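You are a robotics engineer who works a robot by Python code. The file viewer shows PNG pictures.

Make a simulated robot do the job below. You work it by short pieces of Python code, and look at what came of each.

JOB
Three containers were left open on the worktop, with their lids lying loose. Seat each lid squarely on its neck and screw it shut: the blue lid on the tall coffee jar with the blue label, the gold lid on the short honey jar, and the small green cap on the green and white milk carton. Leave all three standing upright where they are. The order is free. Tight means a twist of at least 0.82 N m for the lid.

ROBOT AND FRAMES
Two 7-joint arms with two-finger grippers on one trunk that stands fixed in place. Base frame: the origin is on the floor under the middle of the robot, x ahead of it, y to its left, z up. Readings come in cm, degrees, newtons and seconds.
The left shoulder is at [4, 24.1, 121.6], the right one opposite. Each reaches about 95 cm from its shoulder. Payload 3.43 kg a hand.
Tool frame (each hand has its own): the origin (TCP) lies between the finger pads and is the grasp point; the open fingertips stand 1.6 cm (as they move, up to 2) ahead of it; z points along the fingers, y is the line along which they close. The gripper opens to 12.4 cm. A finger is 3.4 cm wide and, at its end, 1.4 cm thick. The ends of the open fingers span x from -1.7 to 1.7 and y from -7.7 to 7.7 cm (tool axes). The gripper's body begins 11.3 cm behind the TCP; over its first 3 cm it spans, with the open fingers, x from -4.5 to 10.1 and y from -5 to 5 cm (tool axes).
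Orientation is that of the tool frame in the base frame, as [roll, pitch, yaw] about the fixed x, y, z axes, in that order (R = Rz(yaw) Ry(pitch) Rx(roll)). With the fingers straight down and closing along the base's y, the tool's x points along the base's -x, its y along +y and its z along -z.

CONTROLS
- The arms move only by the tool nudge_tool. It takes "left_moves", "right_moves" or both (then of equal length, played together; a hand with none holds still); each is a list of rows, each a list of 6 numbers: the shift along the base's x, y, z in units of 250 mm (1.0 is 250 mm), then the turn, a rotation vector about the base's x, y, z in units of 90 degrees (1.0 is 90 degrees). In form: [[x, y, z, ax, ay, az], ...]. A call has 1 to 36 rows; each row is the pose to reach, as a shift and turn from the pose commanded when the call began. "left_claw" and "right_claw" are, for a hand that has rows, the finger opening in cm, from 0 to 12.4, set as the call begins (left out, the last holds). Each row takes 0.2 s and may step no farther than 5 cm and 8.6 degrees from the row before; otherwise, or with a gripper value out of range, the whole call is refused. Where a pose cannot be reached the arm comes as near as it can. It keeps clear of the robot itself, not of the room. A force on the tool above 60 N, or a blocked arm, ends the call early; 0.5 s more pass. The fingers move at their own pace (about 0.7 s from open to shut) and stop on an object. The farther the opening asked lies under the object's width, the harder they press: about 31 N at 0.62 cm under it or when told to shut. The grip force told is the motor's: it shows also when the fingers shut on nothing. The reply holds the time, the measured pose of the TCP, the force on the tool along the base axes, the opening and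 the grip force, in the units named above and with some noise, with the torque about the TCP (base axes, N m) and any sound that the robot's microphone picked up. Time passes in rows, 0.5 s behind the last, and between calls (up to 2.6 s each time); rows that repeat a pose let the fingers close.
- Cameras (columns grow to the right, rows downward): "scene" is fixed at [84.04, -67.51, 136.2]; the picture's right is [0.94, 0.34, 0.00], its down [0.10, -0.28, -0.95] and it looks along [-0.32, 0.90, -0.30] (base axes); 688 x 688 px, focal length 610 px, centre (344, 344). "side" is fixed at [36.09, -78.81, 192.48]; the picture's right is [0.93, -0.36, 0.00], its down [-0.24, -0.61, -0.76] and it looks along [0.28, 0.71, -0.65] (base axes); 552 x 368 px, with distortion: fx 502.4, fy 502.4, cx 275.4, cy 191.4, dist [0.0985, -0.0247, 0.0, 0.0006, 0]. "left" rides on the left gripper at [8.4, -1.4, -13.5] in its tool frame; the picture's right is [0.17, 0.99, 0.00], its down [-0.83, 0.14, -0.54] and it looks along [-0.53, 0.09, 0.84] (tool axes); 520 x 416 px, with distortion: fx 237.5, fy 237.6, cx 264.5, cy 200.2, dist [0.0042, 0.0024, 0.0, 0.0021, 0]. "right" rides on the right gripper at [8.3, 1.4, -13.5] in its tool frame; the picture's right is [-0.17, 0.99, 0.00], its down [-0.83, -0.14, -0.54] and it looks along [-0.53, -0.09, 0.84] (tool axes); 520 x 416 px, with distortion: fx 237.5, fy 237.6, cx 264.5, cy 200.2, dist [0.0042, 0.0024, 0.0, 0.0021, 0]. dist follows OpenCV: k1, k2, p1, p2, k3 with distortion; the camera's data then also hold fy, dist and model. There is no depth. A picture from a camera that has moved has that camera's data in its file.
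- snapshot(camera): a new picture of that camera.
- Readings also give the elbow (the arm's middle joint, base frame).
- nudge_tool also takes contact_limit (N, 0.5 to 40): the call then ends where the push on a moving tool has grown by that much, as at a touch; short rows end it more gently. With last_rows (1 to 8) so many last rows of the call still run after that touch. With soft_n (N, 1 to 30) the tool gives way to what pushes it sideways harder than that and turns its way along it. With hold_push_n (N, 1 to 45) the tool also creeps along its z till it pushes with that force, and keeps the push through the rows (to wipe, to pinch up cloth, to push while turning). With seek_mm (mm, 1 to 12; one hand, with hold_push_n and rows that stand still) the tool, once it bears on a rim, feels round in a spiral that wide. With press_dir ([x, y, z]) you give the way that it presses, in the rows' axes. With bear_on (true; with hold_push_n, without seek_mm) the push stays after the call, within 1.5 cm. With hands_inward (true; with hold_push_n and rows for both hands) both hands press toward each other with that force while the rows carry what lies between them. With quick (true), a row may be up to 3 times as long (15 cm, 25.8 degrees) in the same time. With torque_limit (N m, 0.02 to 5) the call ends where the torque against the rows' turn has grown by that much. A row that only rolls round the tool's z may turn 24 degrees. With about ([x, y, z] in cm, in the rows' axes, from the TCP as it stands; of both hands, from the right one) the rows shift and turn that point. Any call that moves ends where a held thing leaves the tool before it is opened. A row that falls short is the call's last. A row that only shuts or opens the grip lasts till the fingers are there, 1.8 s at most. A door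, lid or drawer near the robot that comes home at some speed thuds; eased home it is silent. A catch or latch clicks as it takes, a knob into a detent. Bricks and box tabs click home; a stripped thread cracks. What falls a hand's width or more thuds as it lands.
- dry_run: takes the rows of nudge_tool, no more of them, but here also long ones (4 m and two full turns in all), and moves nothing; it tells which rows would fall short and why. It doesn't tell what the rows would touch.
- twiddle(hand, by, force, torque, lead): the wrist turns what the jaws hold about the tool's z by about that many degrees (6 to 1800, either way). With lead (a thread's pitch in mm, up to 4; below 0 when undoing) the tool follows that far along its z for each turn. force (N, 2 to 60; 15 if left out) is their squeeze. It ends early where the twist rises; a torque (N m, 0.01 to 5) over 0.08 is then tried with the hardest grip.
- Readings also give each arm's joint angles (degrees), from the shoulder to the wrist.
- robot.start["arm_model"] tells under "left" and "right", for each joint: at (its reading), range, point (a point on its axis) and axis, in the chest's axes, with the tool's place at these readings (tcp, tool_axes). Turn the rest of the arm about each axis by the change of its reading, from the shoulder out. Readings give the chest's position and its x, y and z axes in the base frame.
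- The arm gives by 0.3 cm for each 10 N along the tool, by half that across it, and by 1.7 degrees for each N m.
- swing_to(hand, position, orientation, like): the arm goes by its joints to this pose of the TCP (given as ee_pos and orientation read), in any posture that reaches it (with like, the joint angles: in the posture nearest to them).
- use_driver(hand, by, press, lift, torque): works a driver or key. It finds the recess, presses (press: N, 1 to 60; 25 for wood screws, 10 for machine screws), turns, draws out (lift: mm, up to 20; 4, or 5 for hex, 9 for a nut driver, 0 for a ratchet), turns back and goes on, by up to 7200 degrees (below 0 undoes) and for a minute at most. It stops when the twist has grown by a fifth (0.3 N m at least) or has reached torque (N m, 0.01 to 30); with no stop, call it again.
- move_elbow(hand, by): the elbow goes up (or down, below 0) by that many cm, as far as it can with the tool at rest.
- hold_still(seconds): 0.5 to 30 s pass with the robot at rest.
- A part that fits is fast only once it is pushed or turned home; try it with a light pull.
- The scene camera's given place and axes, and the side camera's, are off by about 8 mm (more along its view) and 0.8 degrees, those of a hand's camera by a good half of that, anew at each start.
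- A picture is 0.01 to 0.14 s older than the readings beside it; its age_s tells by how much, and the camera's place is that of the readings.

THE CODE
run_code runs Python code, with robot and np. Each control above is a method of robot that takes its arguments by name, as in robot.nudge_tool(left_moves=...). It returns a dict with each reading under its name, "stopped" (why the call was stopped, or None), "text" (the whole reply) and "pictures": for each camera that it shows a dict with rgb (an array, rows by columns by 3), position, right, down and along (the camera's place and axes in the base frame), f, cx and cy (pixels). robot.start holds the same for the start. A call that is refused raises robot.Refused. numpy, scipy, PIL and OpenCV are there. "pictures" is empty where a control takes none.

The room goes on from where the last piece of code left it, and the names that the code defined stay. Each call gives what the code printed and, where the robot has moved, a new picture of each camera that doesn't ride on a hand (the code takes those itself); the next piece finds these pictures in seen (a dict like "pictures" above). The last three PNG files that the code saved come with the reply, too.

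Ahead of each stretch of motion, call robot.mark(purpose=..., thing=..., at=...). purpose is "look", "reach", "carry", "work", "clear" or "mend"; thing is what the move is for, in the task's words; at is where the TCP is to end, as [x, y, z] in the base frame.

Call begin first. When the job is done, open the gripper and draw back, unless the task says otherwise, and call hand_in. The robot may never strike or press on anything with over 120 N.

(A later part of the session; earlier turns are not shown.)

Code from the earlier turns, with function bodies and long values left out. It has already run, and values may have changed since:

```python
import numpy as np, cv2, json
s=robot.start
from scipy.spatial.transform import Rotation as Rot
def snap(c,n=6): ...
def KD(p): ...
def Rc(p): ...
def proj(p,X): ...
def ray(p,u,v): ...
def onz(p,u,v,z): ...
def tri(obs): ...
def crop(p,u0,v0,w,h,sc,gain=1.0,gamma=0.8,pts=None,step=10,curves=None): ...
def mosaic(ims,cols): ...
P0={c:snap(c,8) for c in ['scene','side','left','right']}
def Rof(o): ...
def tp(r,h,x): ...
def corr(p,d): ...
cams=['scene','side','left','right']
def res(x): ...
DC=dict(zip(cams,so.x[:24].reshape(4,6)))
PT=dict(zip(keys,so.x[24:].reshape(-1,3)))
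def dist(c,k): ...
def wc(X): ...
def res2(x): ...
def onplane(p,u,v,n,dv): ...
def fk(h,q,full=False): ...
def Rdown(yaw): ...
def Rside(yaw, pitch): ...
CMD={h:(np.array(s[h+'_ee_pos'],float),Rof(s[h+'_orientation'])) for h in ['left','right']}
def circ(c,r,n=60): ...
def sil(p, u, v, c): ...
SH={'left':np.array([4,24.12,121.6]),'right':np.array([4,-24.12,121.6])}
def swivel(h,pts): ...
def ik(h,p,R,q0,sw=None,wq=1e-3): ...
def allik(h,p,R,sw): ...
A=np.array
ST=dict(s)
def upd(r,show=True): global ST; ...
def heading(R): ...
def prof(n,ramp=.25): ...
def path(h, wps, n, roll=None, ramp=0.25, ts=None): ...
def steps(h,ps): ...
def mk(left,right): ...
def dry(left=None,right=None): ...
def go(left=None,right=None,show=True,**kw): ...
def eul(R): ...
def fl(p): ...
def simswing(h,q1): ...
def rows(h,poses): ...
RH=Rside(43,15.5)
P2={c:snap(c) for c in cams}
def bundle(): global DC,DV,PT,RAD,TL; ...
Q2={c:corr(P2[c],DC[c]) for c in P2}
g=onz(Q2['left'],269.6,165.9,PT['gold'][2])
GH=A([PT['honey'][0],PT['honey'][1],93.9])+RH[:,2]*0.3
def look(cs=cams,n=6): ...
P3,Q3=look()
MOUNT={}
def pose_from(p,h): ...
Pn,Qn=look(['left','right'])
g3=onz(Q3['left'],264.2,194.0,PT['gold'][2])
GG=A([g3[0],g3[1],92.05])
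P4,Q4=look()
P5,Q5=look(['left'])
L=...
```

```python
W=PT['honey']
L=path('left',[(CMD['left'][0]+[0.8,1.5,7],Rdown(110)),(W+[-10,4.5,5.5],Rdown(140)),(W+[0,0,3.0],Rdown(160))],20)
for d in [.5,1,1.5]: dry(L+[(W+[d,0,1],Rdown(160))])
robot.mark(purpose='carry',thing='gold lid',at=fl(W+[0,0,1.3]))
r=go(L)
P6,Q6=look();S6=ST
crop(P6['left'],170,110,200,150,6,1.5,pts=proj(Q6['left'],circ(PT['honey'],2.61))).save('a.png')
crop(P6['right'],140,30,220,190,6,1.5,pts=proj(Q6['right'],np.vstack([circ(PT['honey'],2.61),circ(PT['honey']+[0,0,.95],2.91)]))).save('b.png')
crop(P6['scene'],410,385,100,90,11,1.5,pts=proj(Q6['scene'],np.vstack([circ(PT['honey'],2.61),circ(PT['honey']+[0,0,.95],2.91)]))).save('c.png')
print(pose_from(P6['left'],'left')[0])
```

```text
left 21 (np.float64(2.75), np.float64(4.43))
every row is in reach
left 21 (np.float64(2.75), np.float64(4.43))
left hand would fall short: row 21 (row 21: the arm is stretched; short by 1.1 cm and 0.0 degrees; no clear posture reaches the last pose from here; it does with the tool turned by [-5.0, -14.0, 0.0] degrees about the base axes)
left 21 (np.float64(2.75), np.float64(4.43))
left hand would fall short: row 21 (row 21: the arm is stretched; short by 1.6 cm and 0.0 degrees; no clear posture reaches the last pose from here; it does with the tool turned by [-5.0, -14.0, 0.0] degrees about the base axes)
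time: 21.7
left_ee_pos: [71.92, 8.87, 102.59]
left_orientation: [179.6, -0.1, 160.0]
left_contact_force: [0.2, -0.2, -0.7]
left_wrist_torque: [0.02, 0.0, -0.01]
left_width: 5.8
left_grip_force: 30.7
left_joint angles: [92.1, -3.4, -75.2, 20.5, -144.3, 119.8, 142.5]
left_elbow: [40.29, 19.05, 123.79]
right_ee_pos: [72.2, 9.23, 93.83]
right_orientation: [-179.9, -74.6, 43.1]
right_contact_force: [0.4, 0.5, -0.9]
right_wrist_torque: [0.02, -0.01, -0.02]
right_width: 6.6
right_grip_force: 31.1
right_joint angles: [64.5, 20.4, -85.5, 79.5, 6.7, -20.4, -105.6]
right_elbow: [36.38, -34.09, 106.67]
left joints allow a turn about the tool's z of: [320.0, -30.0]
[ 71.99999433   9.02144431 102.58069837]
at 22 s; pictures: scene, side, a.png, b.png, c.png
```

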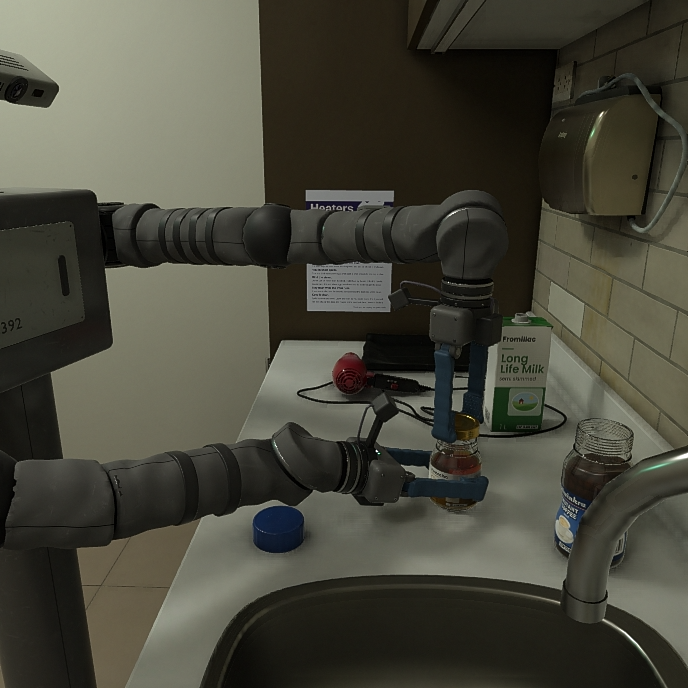

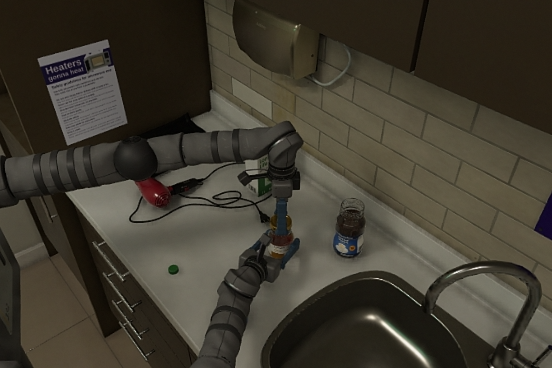

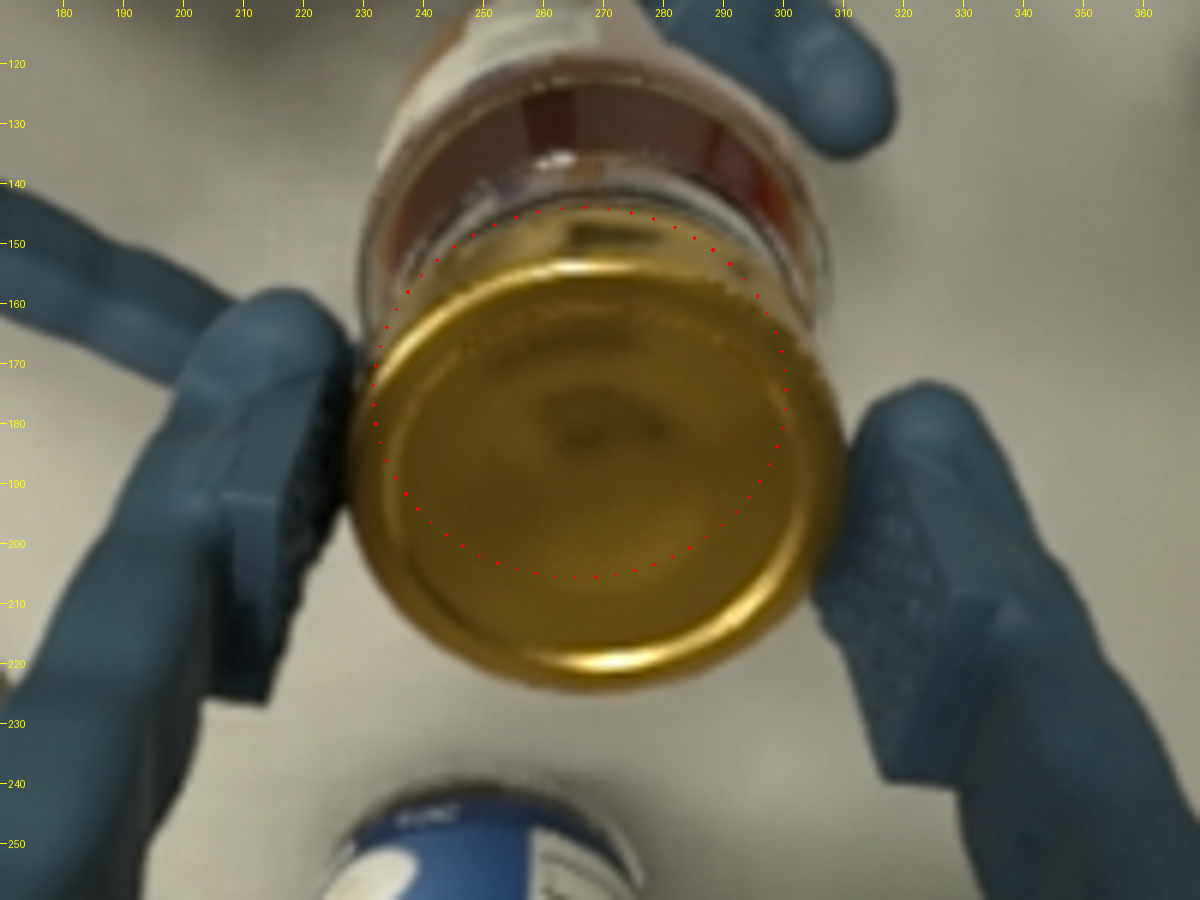

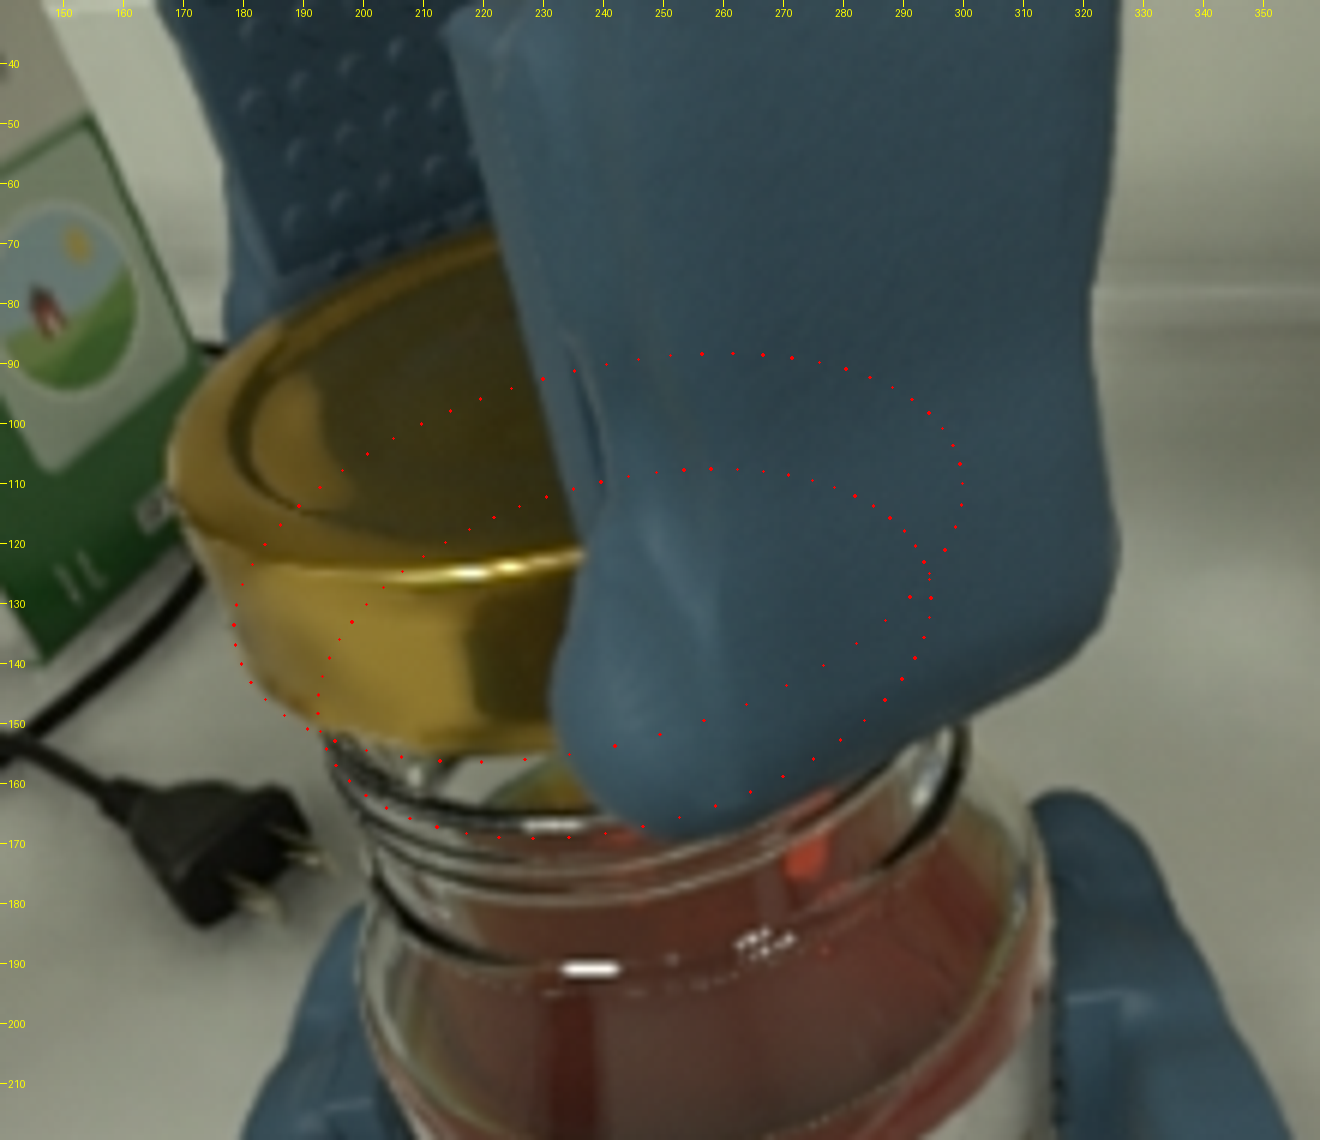

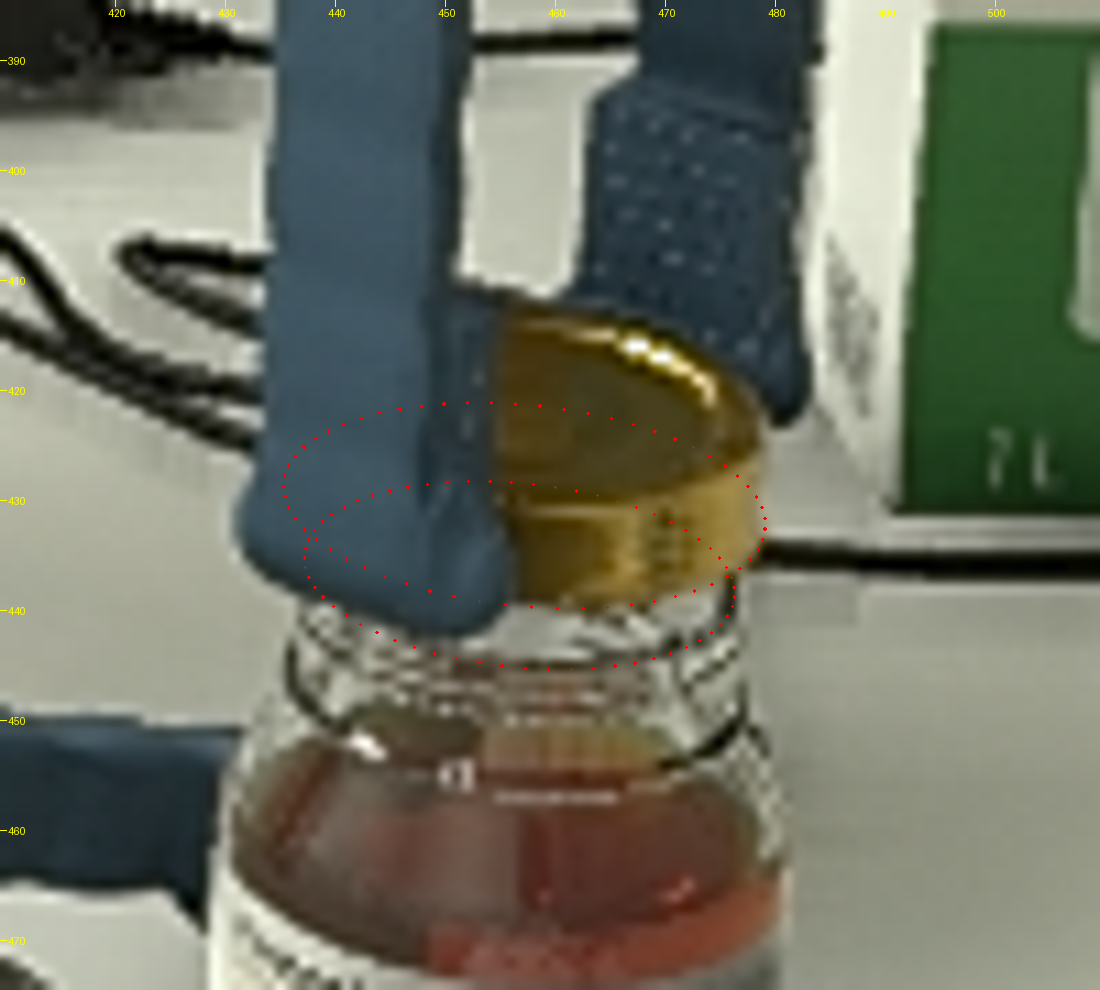

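```python
p,R=CMD['left']
R1=Rdown(160)
L=[(p+[0,0,-d],R1) for d in [.4,.75,.95,1.1,1.25,1.4,1.55,1.7,1.85,2.0,2.15,2.3]]
r=go(L,contact_limit=4)
def see_honey():
    global P,Q
    P,Q=look();z=CMD['left'][0][2]-2.02
    pts=np.vstack([circ(PT['honey'],2.61),circ(np.r_[PT['honey'][:2],z],2.91)])
    mosaic([crop(P['left'],190,100,160,150,4,1.5),crop(P['right'],160,60,170,160,4,1.5,pts=proj(Q['right'],pts)),crop(P['scene'],420,400,80,75,8,1.5,pts=proj(Q['scene'],pts))],3).save('a.png')
see_honey()
```

```text
time: 24.4
left_ee_pos: [71.98, 8.96, 100.84]
left_orientation: [179.9, 0.3, 160.0]
left_contact_force: [0.3, 1.1, 0.1]
left_wrist_torque: [-0.01, 0.0, 0.02]
left_width: 5.8
left_grip_force: 30.4
left_joint angles: [90.2, -1.7, -74.7, 23.8, -144.0, 118.2, 144.9]
left_elbow: [40.53, 19.88, 122.4]
right_ee_pos: [72.19, 9.21, 93.83]
right_orientation: [180.0, -74.4, 43.4]
right_contact_force: [0.1, 0.4, 0.6]
right_wrist_torque: [-0.03, -0.04, 0.01]
right_width: 6.6
right_grip_force: 30.3
right_joint angles: [64.6, 20.4, -85.6, 79.6, 6.7, -20.4, -105.6]
right_elbow: [36.09, -33.94, 106.52]
left joints allow a turn about the tool's z of: [320.0, -30.0]
stopped in row 11 (left hand): the force on the tool changed by as much as was asked; the commanded pose now lies on the row's line, as far along as the tool got
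at 24 s; pictures: scene, side
```

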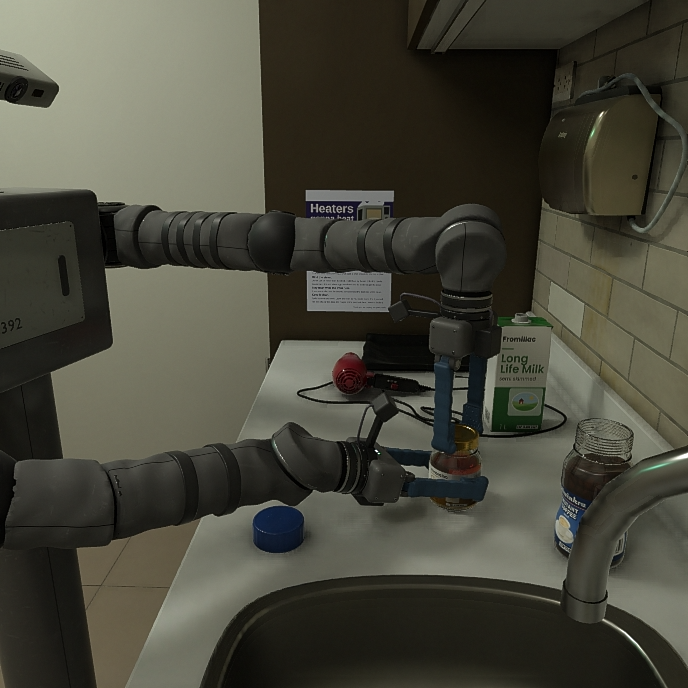

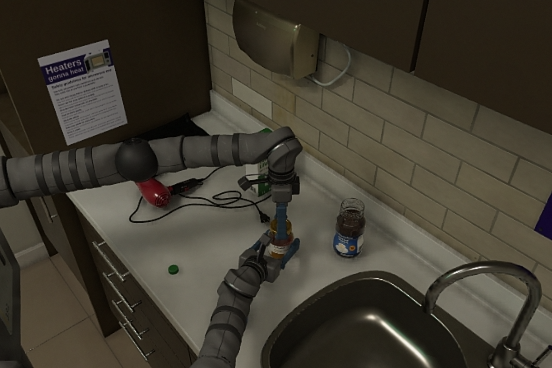

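View /workdir/runs/start0/a.png

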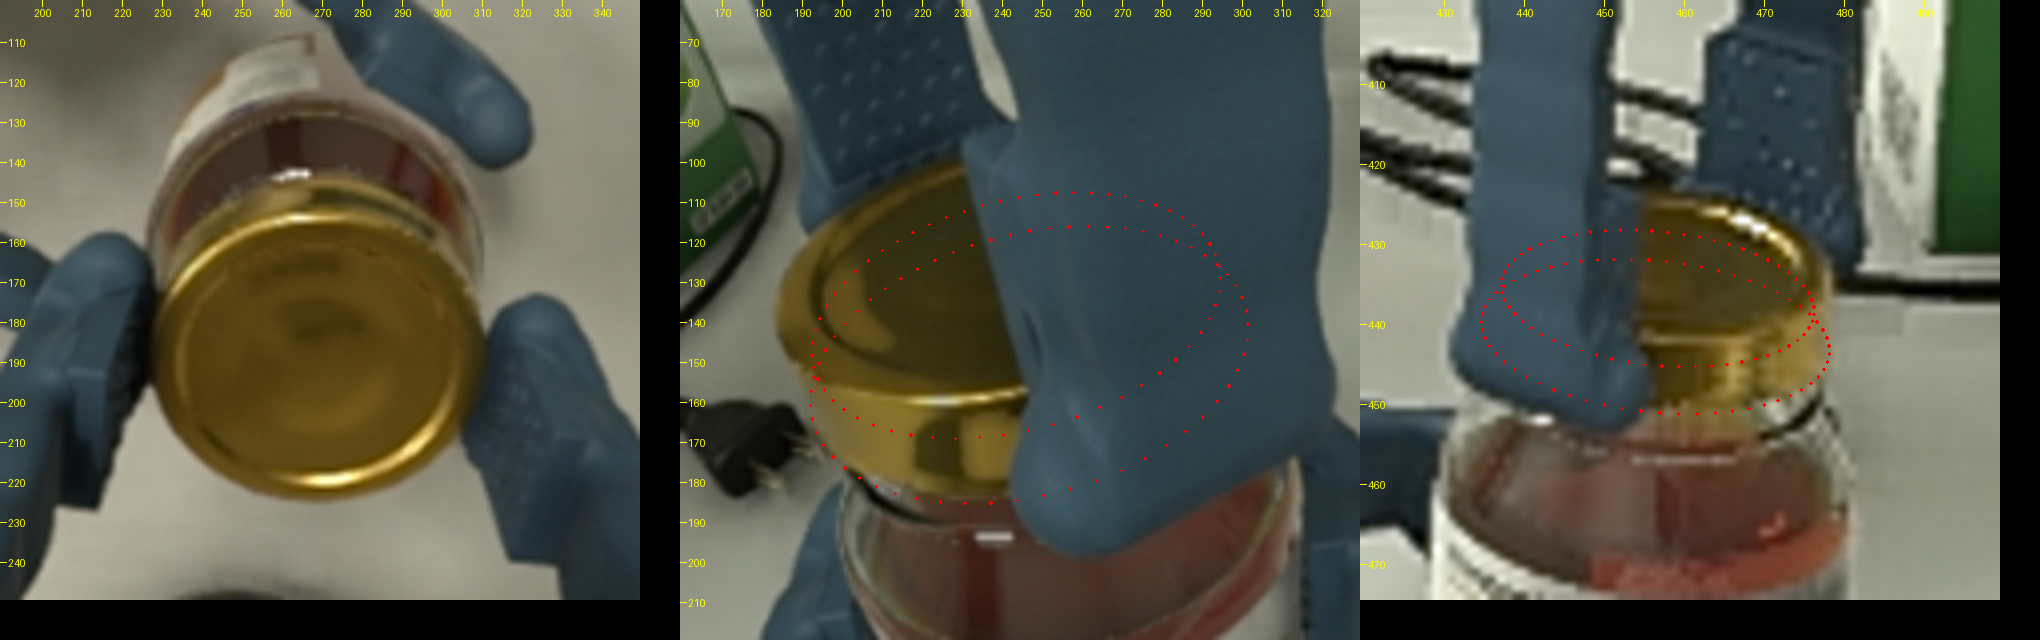

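```python
def rollrows(h,angs):
    p,R=CMD[h];return [(p,R@Rot.from_euler('z',a,degrees=True).as_matrix()) for a in angs]
def see_honey():
    global P,Q
    P,Q=look();z=CMD['left'][0][2]-2.0
    pts=circ(np.r_[PT['honey'][:2],z],2.91)
    mosaic([crop(P['left'],190,100,160,150,4,1.5),crop(P['right'],150,70,210,210,3,1.5,pts=proj(Q['right'],pts)),crop(P['scene'],405,410,100,105,6,1.5,pts=proj(Q['scene'],pts))],2).save('a.png')
robot.mark(purpose='work',thing='gold lid',at=fl(CMD['left'][0]-[0,0,.3]))
r=go(rollrows('left',np.cumsum([3,7]+[10]*30)),hold_push_n=7,torque_limit=0.4)
see_honey()
```

```text
time: 30.5
left_ee_pos: [71.85, 8.78, 100.5]
left_orientation: [-180.0, 0.1, -95.1]
left_contact_force: [-1.5, 0.6, -0.3]
left_wrist_torque: [-0.05, 0.0, -0.85]
left_width: 5.8
left_grip_force: 30.2
left_joint angles: [94.5, -1.5, -98.0, 23.6, -116.7, 110.8, -106.2]
left_elbow: [40.41, 19.72, 124.26]
right_ee_pos: [72.18, 9.15, 93.83]
right_orientation: [-179.6, -74.6, 43.5]
right_contact_force: [1.3, -1.0, 0.1]
right_wrist_torque: [-0.06, -0.03, 0.89]
right_width: 6.6
right_grip_force: 31.0
right_joint angles: [64.8, 20.6, -85.9, 79.4, 6.7, -19.3, -105.8]
right_elbow: [36.14, -34.14, 106.59]
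left joints allow a turn about the tool's z of: [60.0, -280.0]
stopped in row 29 (left hand): the torque grew by the amount asked; the commanded pose is now the measured one
at 31 s; pictures: scene, side, a.png
```

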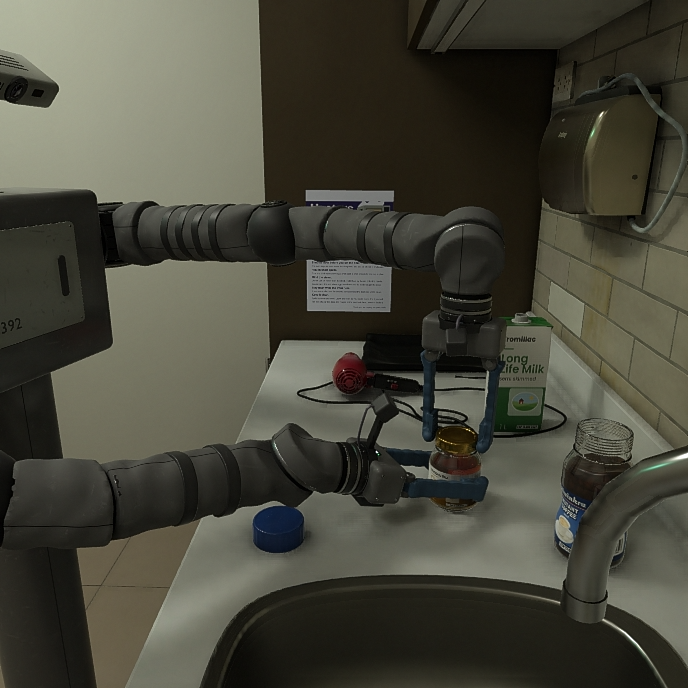

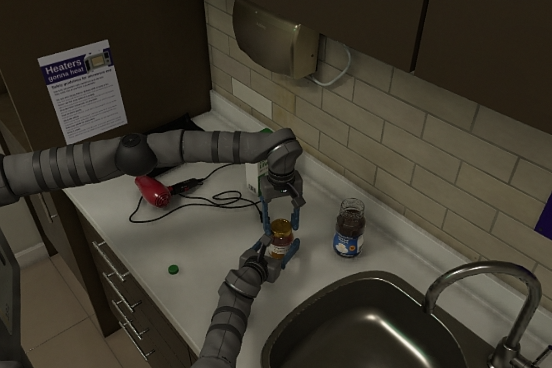

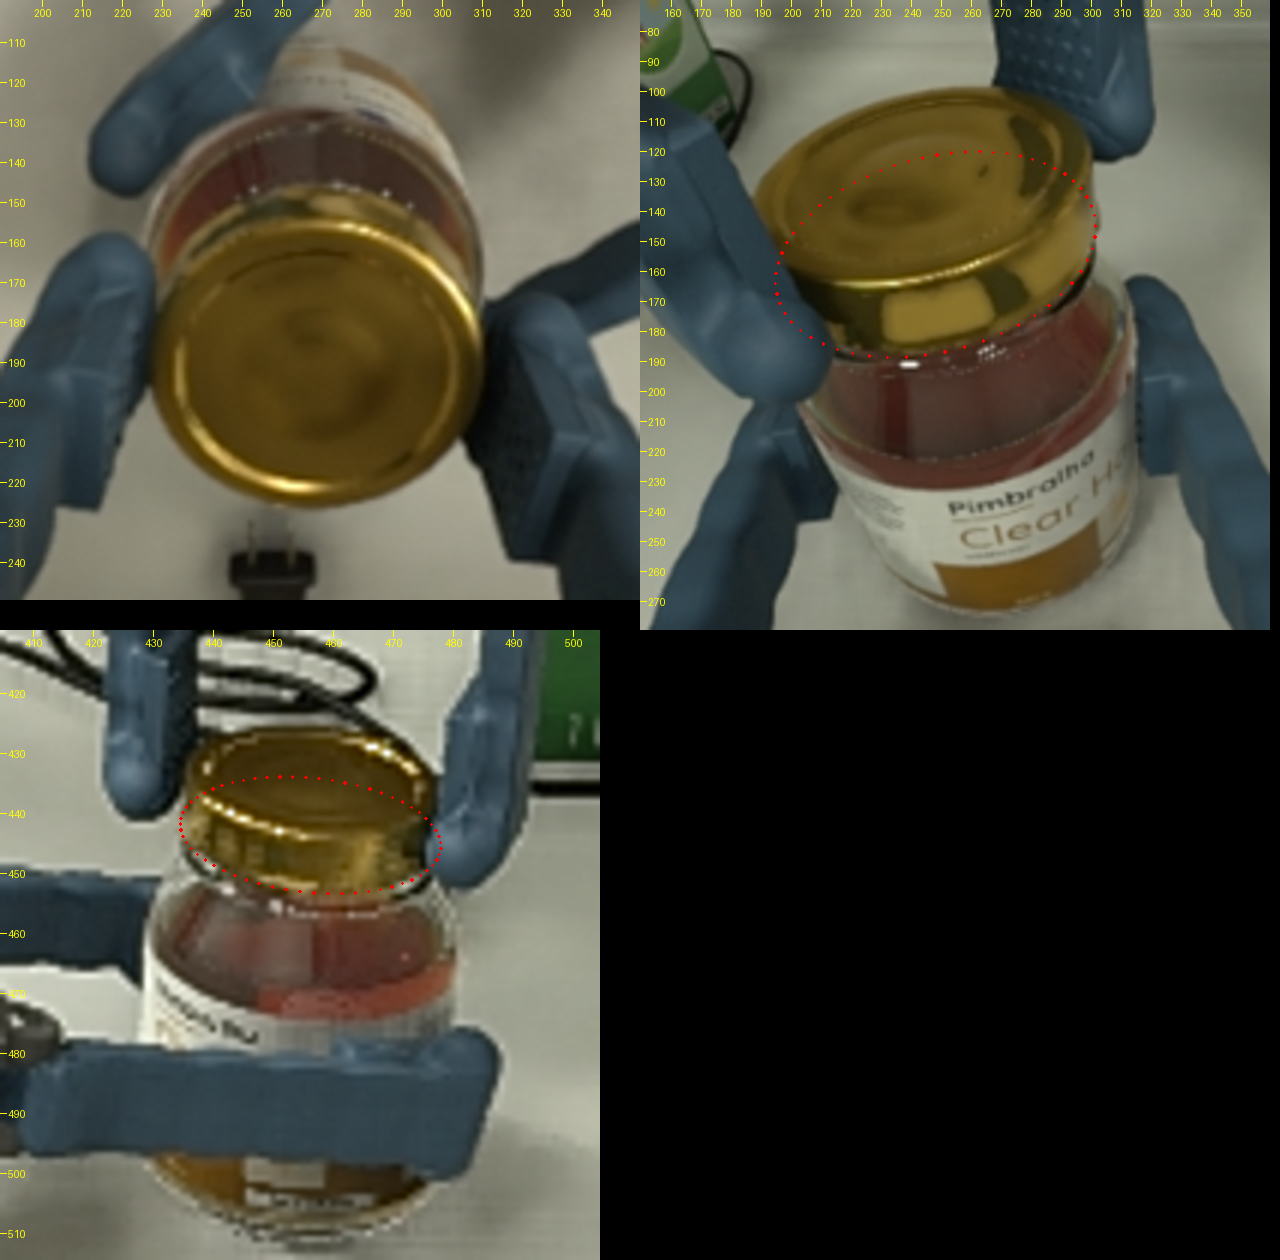

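```python
r=go(rollrows('left',np.arange(1,9)*1.0),torque_limit=0.25)
see_honey()
```

```text
time: 32.1
left_ee_pos: [72.0, 8.9, 100.63]
left_orientation: [179.9, -0.3, -96.4]
left_contact_force: [-0.2, -0.9, -0.8]
left_wrist_torque: [0.01, -0.05, -0.04]
left_width: 5.8
left_grip_force: 29.3
left_joint angles: [94.4, -2.5, -98.3, 21.3, -116.3, 111.0, -108.9]
left_elbow: [40.15, 19.45, 123.8]
right_ee_pos: [72.28, 8.99, 93.9]
right_orientation: [-180.0, -74.3, 42.1]
right_contact_force: [-0.5, 0.3, -0.4]
right_wrist_torque: [0.01, 0.0, 0.0]
right_width: 6.54
right_grip_force: 29.3
right_joint angles: [64.0, 20.1, -84.8, 79.9, 6.7, -22.6, -105.0]
right_elbow: [35.99, -33.77, 106.03]
left joints allow a turn about the tool's z of: [60.0, -280.0]
stopped in row 6 (left hand): the torque grew by the amount asked; the commanded pose is now the measured one
at 32 s; pictures: scene, side, a.png
```

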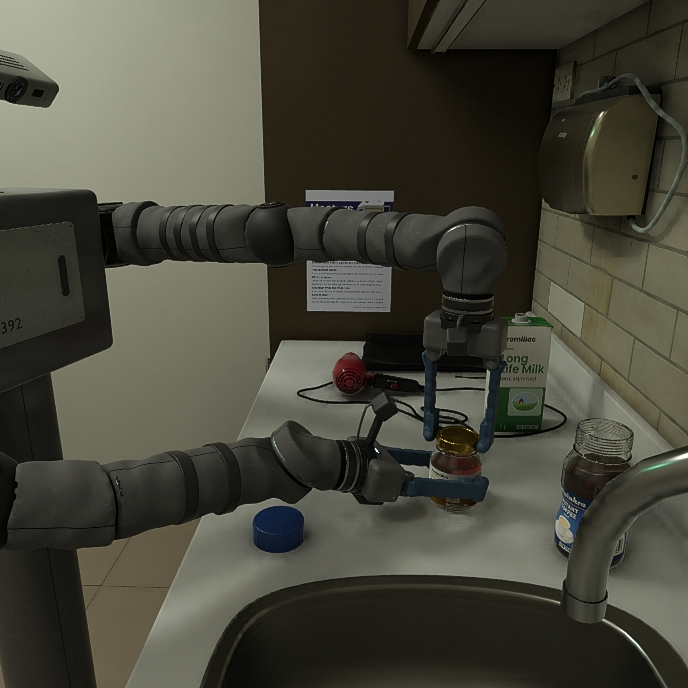

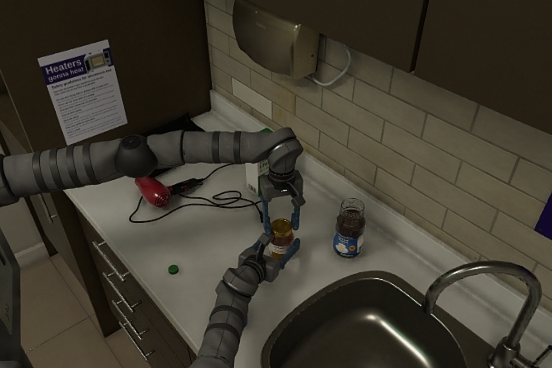

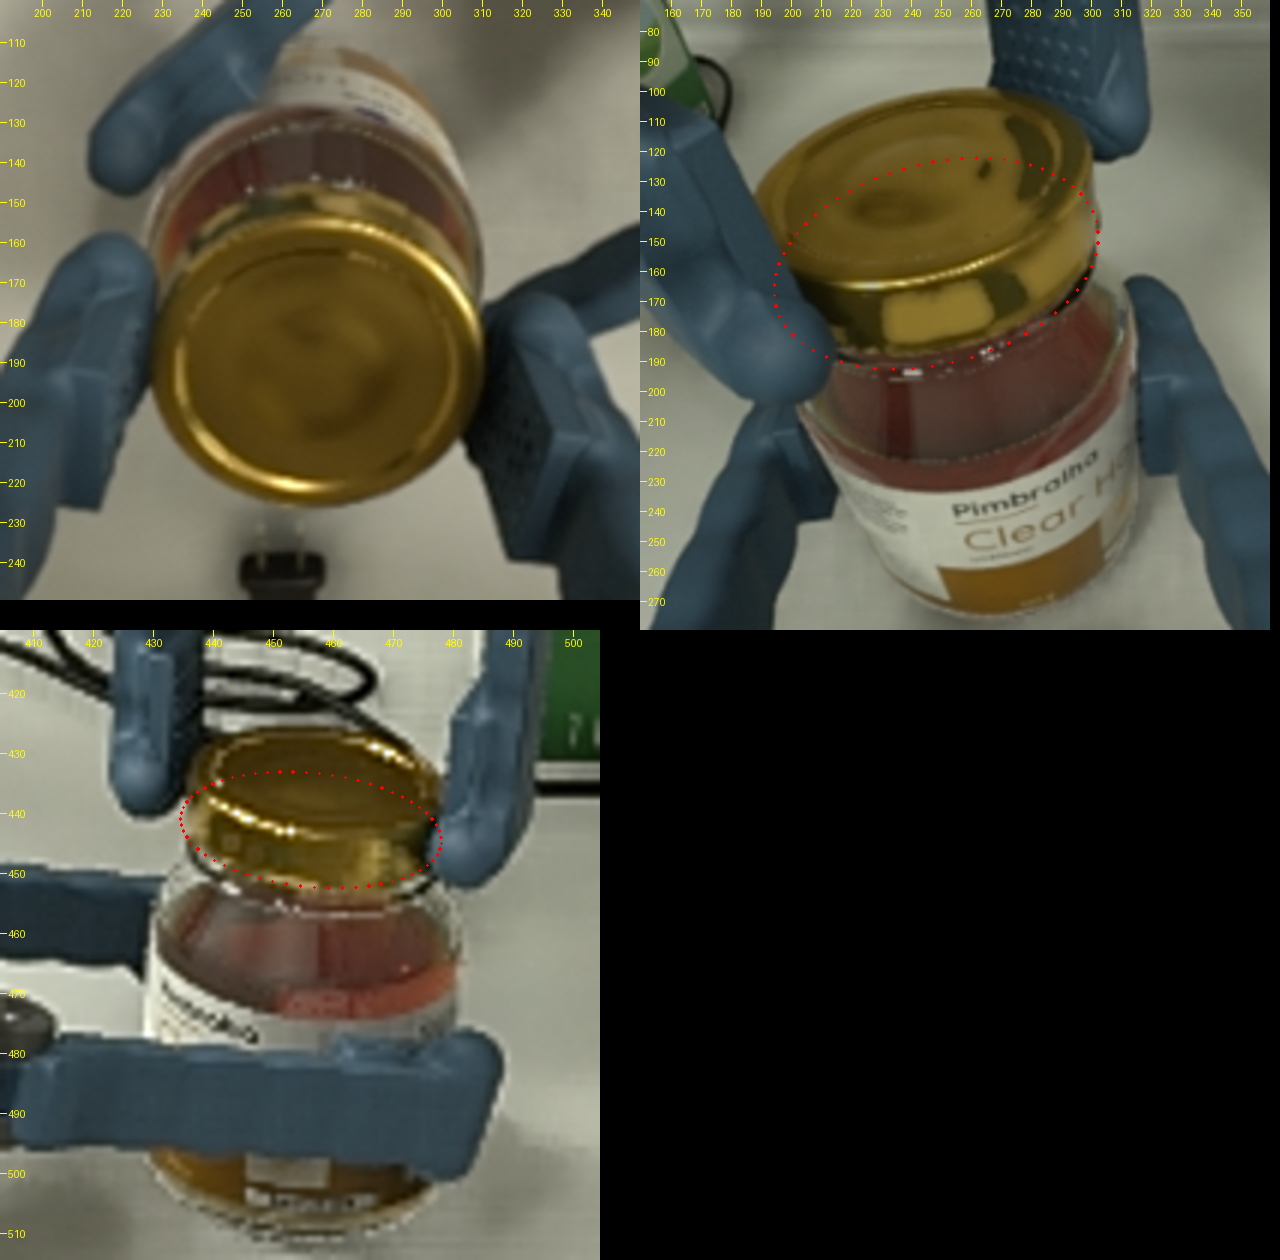

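```python
r=go(rollrows('left',[1.5,3,4,5]))
see_honey()
```

```text
time: 33.6
left_ee_pos: [72.07, 9.01, 100.52]
left_orientation: [179.8, -0.4, -100.9]
left_contact_force: [-1.3, 0.0, -0.1]
left_wrist_torque: [0.0, 0.02, 0.88]
left_width: 5.8
left_grip_force: 29.1
left_joint angles: [94.4, -3.1, -98.7, 19.8, -115.9, 111.2, -114.3]
left_elbow: [40.23, 19.13, 123.88]
right_ee_pos: [72.32, 8.97, 93.9]
right_orientation: [-179.9, -74.6, 40.3]
right_contact_force: [-1.3, 0.5, 0.0]
right_wrist_torque: [0.05, -0.01, -0.85]
right_width: 6.54
right_grip_force: 29.4
right_joint angles: [63.0, 19.7, -83.6, 80.4, 6.5, -25.2, -104.2]
right_elbow: [35.53, -33.82, 105.83]
left joints allow a turn about the tool's z of: [60.0, -290.0]
at 34 s; pictures: scene, side, a.png
```

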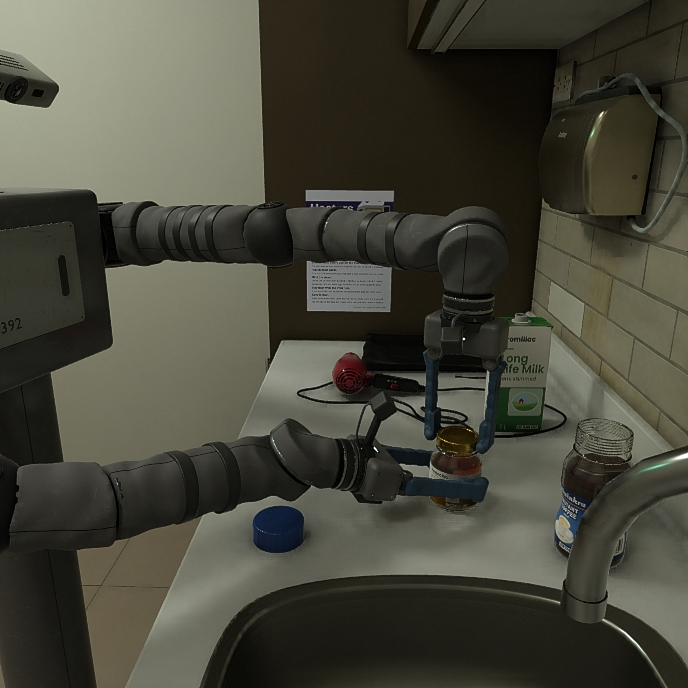

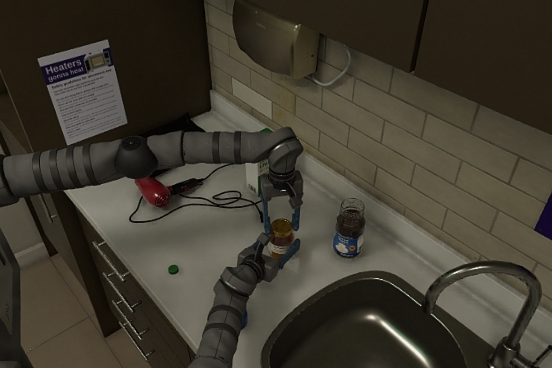

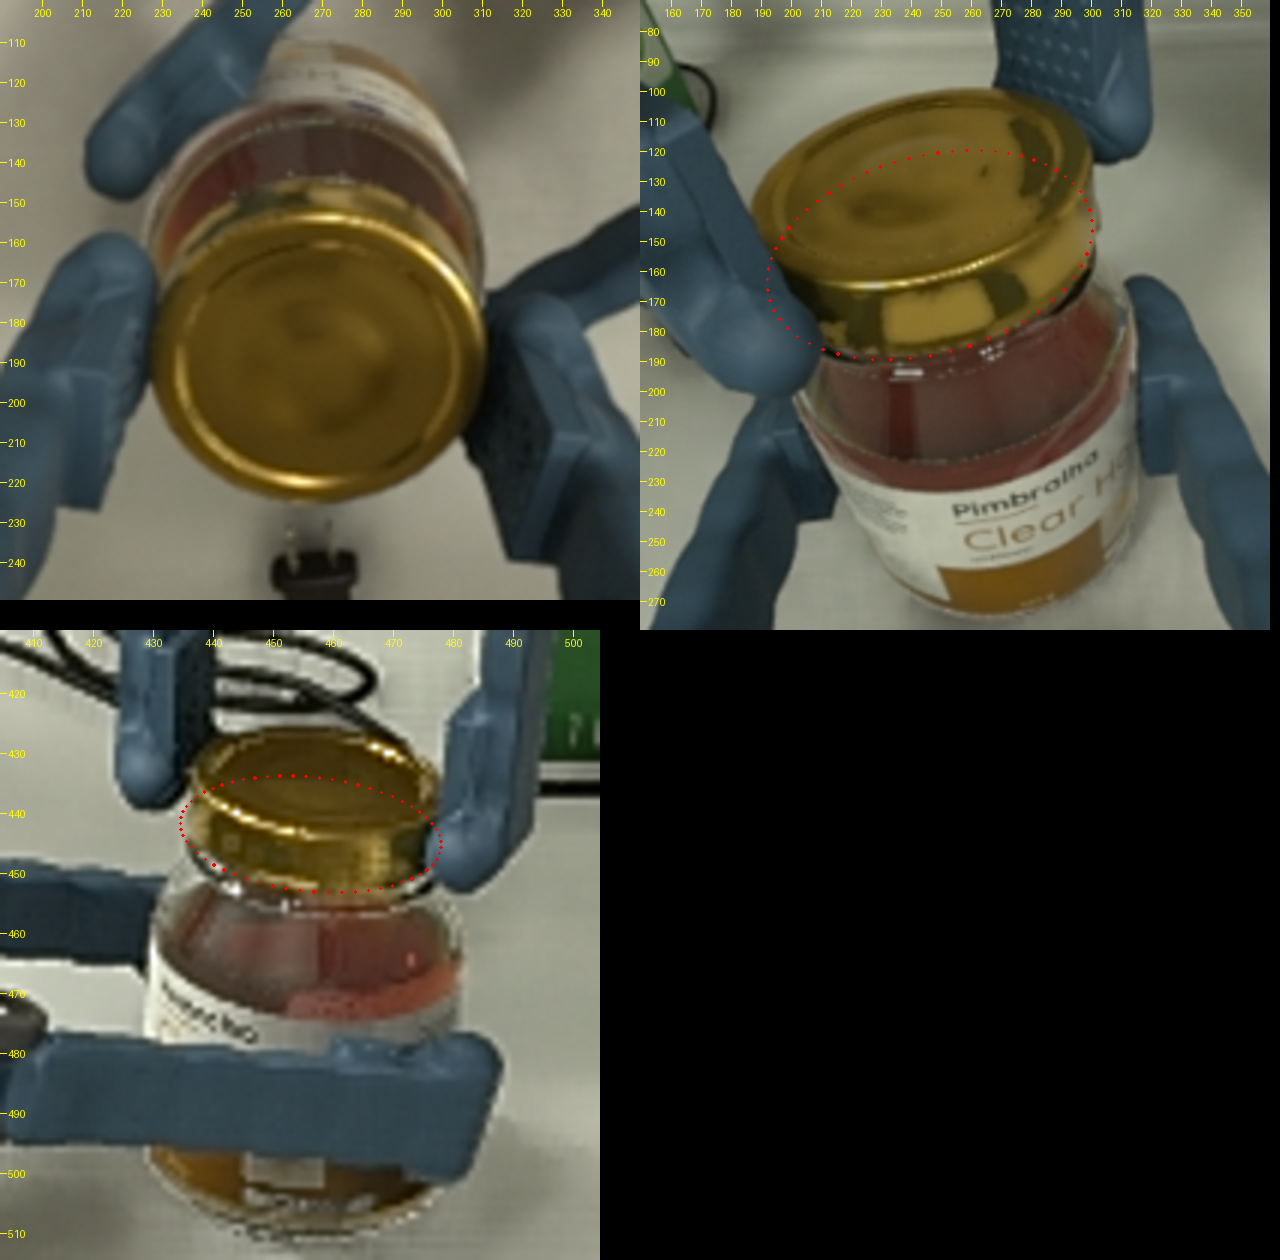

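```python
Pprev=P
r=go(rollrows('left',[1.5,3]))
see_honey()
```

```text
time: 34.4
left_ee_pos: [72.03, 8.98, 100.51]
left_orientation: [180.0, -0.3, -103.8]
left_contact_force: [0.8, 0.1, 0.1]
left_wrist_torque: [0.0, -0.07, 1.02]
left_width: 5.8
left_grip_force: 30.4
left_joint angles: [94.5, -2.4, -98.7, 21.4, -115.8, 110.8, -116.2]
left_elbow: [40.41, 19.37, 123.94]
right_ee_pos: [72.31, 8.96, 93.89]
right_orientation: [179.8, -74.7, 40.4]
right_contact_force: [-0.7, 0.5, -0.5]
right_wrist_torque: [0.08, -0.13, -0.98]
right_width: 6.54
right_grip_force: 29.2
right_joint angles: [62.6, 19.6, -83.2, 80.6, 6.0, -25.5, -104.1]
right_elbow: [35.87, -33.45, 105.39]
left joints allow a turn about the tool's z of: [50.0, -290.0]
at 34 s; pictures: scene, side, a.png
```

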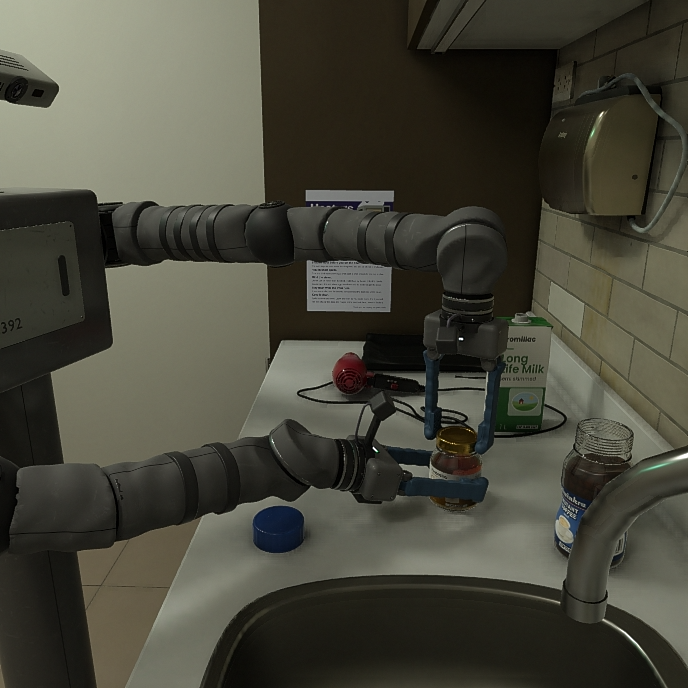

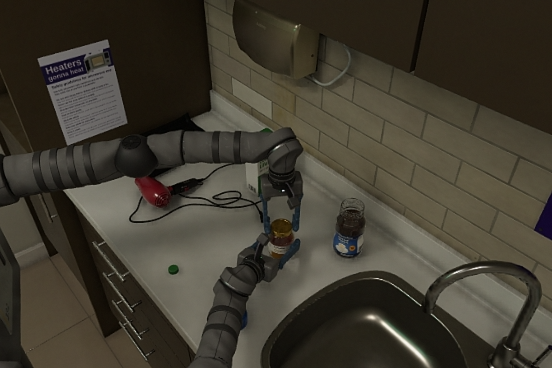

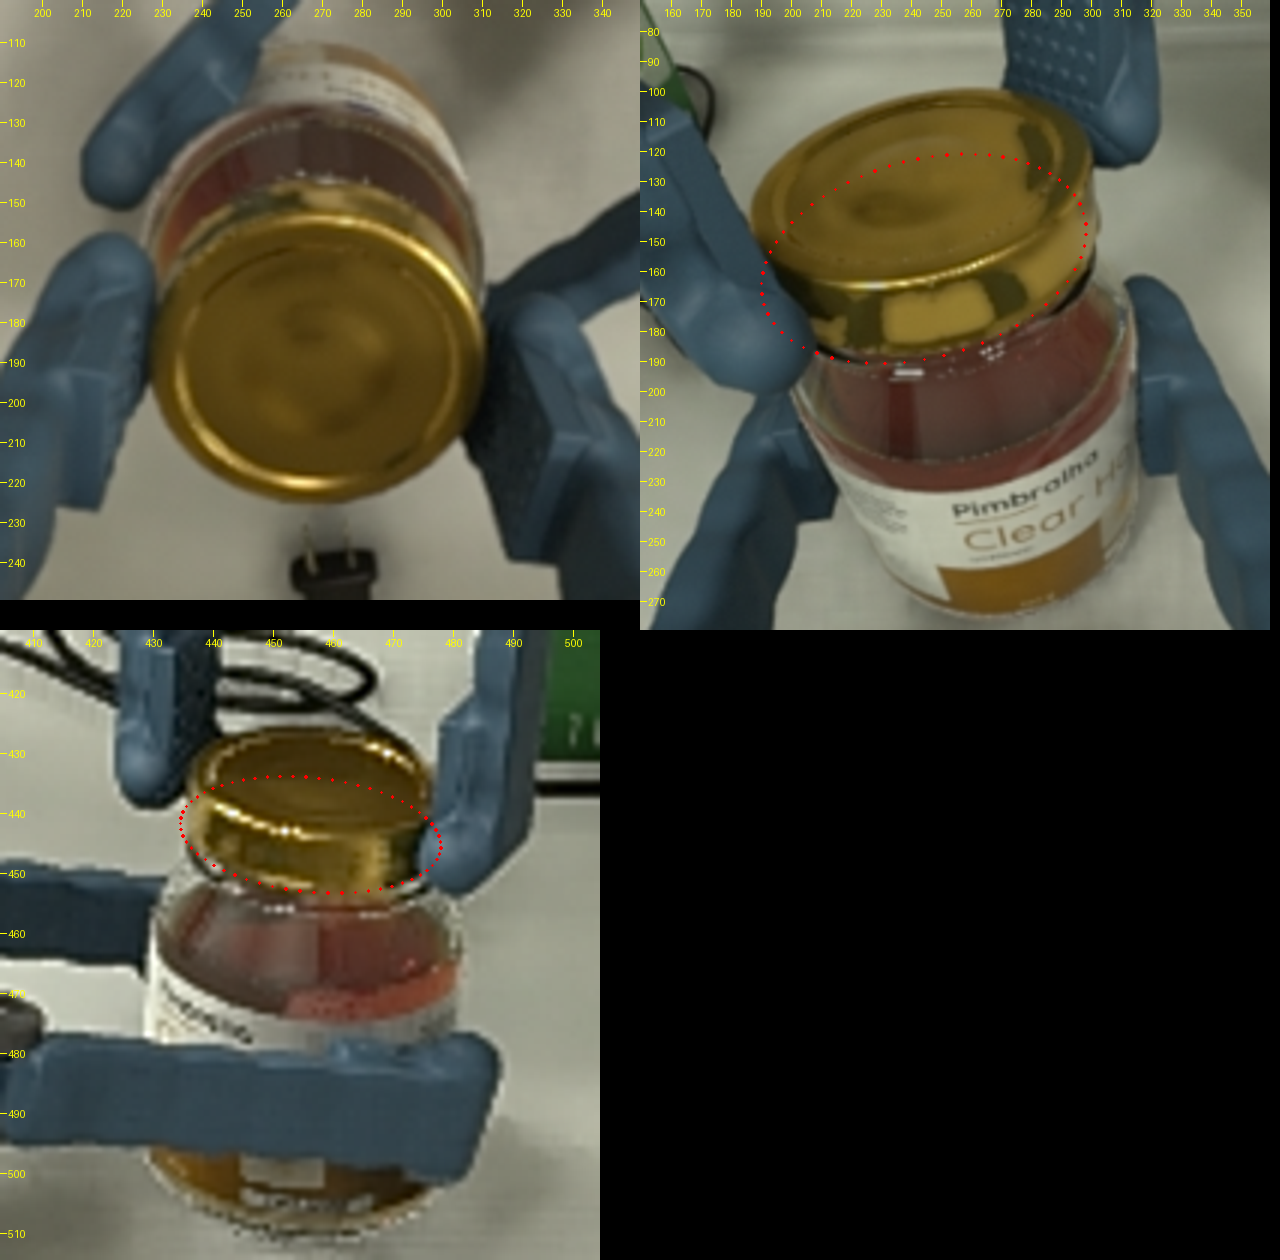

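```python
def spheres(h,p,R,q,w):
    S=[]
    for sg in(-1,1):
        for t in np.linspace(0,1,8): S.append((p+R@[0,sg*(4.6+(w/2+.7-4.6)*t),-10+11*t],1.3))
    for y in(-2.6,0,2.6): S.append((p+R@[0,y,-13.4],3.2))
    S+=[(p+R@[-3,0,-13],2.2),(p+R@[8.6,1.4 if h=='right' else -1.4,-14.3],2.2),(p+R@[5,0,-14.5],1.5)]
    for z in(-17,-20): S.append((p+R@[0,0,z],3.6))
    pts=fk(h,q,True)[2];S.append((pts[5],5.5))
    for t in np.linspace(0,.85,8): S.append((pts[3]+(pts[5]-pts[3])*t,4.3))
    return A([np.r_[a,b] for a,b in S])
OBST={'honey':(PT['honey'][:2],3.55,99.9),'coffee':(PT['coffee'][:2],4.15,106.6),'milk':(PT['spout'][:2],5.3,110.6)}
def check(L,Rr,wl=8,wr=12.4,skip=(),every=2):
    q={h:A(ST[h+'_joint angles']) for h in SH};sw={h:swivel(h,fk(h,q[h],True)[2]) for h in SH};n=len(L or Rr)
    for i in sorted(set(list(range(0,n,every))+[n-1])):
        S={}
        for h,ps,w in[('left',L,wl),('right',Rr,wr)]:
            p,R=ps[i] if ps else CMD[h];q[h],e=ik(h,p,R,q[h],sw[h]);S[h]=spheres(h,p,R,q[h],w)
        a,b=S['left'],S['right'];d=(np.linalg.norm(a[:,None,:3]-b[None,:,:3],axis=2)-a[:,None,3]-b[None,:,3]).min()
        o={}
        for h in SH:
            for k,(c,rad,top) in OBST.items():
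                if (h,k) in skip: continue
                X=S[h];v=(np.hypot(np.maximum(np.linalg.norm(X[:,:2]-c,axis=1)-rad,0),np.maximum(X[:,2]-top,0))-X[:,3]).min()
                if v<4:o[h[0]+'-'+k]=round(float(v),1)
        print(i,'arms',round(d,1),o,'low',[round(float((S[h][:,2]-S[h][:,3]).min()),1) for h in SH],q['left'][4:].round(),q['right'][4:].round())
pl,Rl=CMD['left'];pr,Rq=CMD['right']
WAITR=(A([78.5,-8.5,102]),Rside(30,12))
N=30
L=path('left',[(pl+[-.3,0,5],Rdown(-95)),(A([60,9,110]),Rdown(-10)),(A([53.5,-3,104]),Rdown(65)),(A([53.2,-7.67,96.3]),Rdown(112))],N,roll=[9,94,169,216],ramp=.1)
Rr=path('right',[(pr-Rq[:,2]*6.5+[.3,-.3,2],Rside(39,15)),(A([71,-4,101]),Rside(35,13)),WAITR],24);Rr+=[Rr[-1]]*(N-24)
dry(L,Rr);check(L,Rr)
```

```text
left 30 (np.float64(2.24), np.float64(9.88))
right 30 (np.float64(1.57), np.float64(0.79))
every row is in reach
0 arms 2.8 {'l-honey': -0.2, 'r-honey': 1.6} low [98.7, 92.3] [-116.  111. -115.] [   6.  -26. -104.]
2 arms 6.0 {'l-honey': 2.7, 'r-honey': 1.8} low [102.5, 92.9] [-118.  116. -113.] [   7.  -28. -104.]
4 arms 7.1 {'r-honey': 2.0} low [104.5, 94.0] [-118.  117.  -97.] [   9.  -31. -104.]
6 arms 6.9 {'r-honey': 3.2} low [105.9, 95.4] [-117.  117.  -72.] [  11.  -35. -104.]
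8 arms 6.1 {'r-honey': 2.8} low [106.9, 96.6] [-115.  116.  -45.] [  13.  -35. -105.]
10 arms 6.0 {'r-honey': 2.3} low [107.5, 97.6] [-114.  116.  -19.] [  14.  -34. -107.]
12 arms 6.9 {'r-honey': 2.5} low [107.7, 98.4] [-113.  115.    4.] [  16.  -32. -109.]
14 arms 7.6 {'r-honey': 3.3} low [107.4, 98.9] [-112.  114.   25.] [  16.  -30. -111.]
16 arms 7.6 {} low [106.3, 99.2] [-112.  113.   46.] [  17.  -28. -112.]
18 arms 7.3 {} low [104.9, 99.5] [-112.  111.   67.] [  18.  -26. -114.]
20 arms 6.8 {} low [103.2, 99.6] [-112.  109.   87.] [  19.  -24. -116.]
22 arms 6.5 {} low [101.4, 99.6] [-113.  107.  105.] [  19.  -23. -116.]
24 arms 6.2 {} low [99.1, 99.6] [-113.  105.  123.] [  19.  -23. -116.]
26 arms 4.7 {} low [96.3, 99.6] [-114.  102.  141.] [  19.  -23. -116.]
28 arms 3.3 {} low [94.3, 99.6] [-114.  100.  153.] [  19.  -23. -116.]
29 arms 3.1 {} low [94.0, 99.6] [-114.  100.  154.] [  19.  -23. -116.]
at 34 s; pictures: scene, side
```

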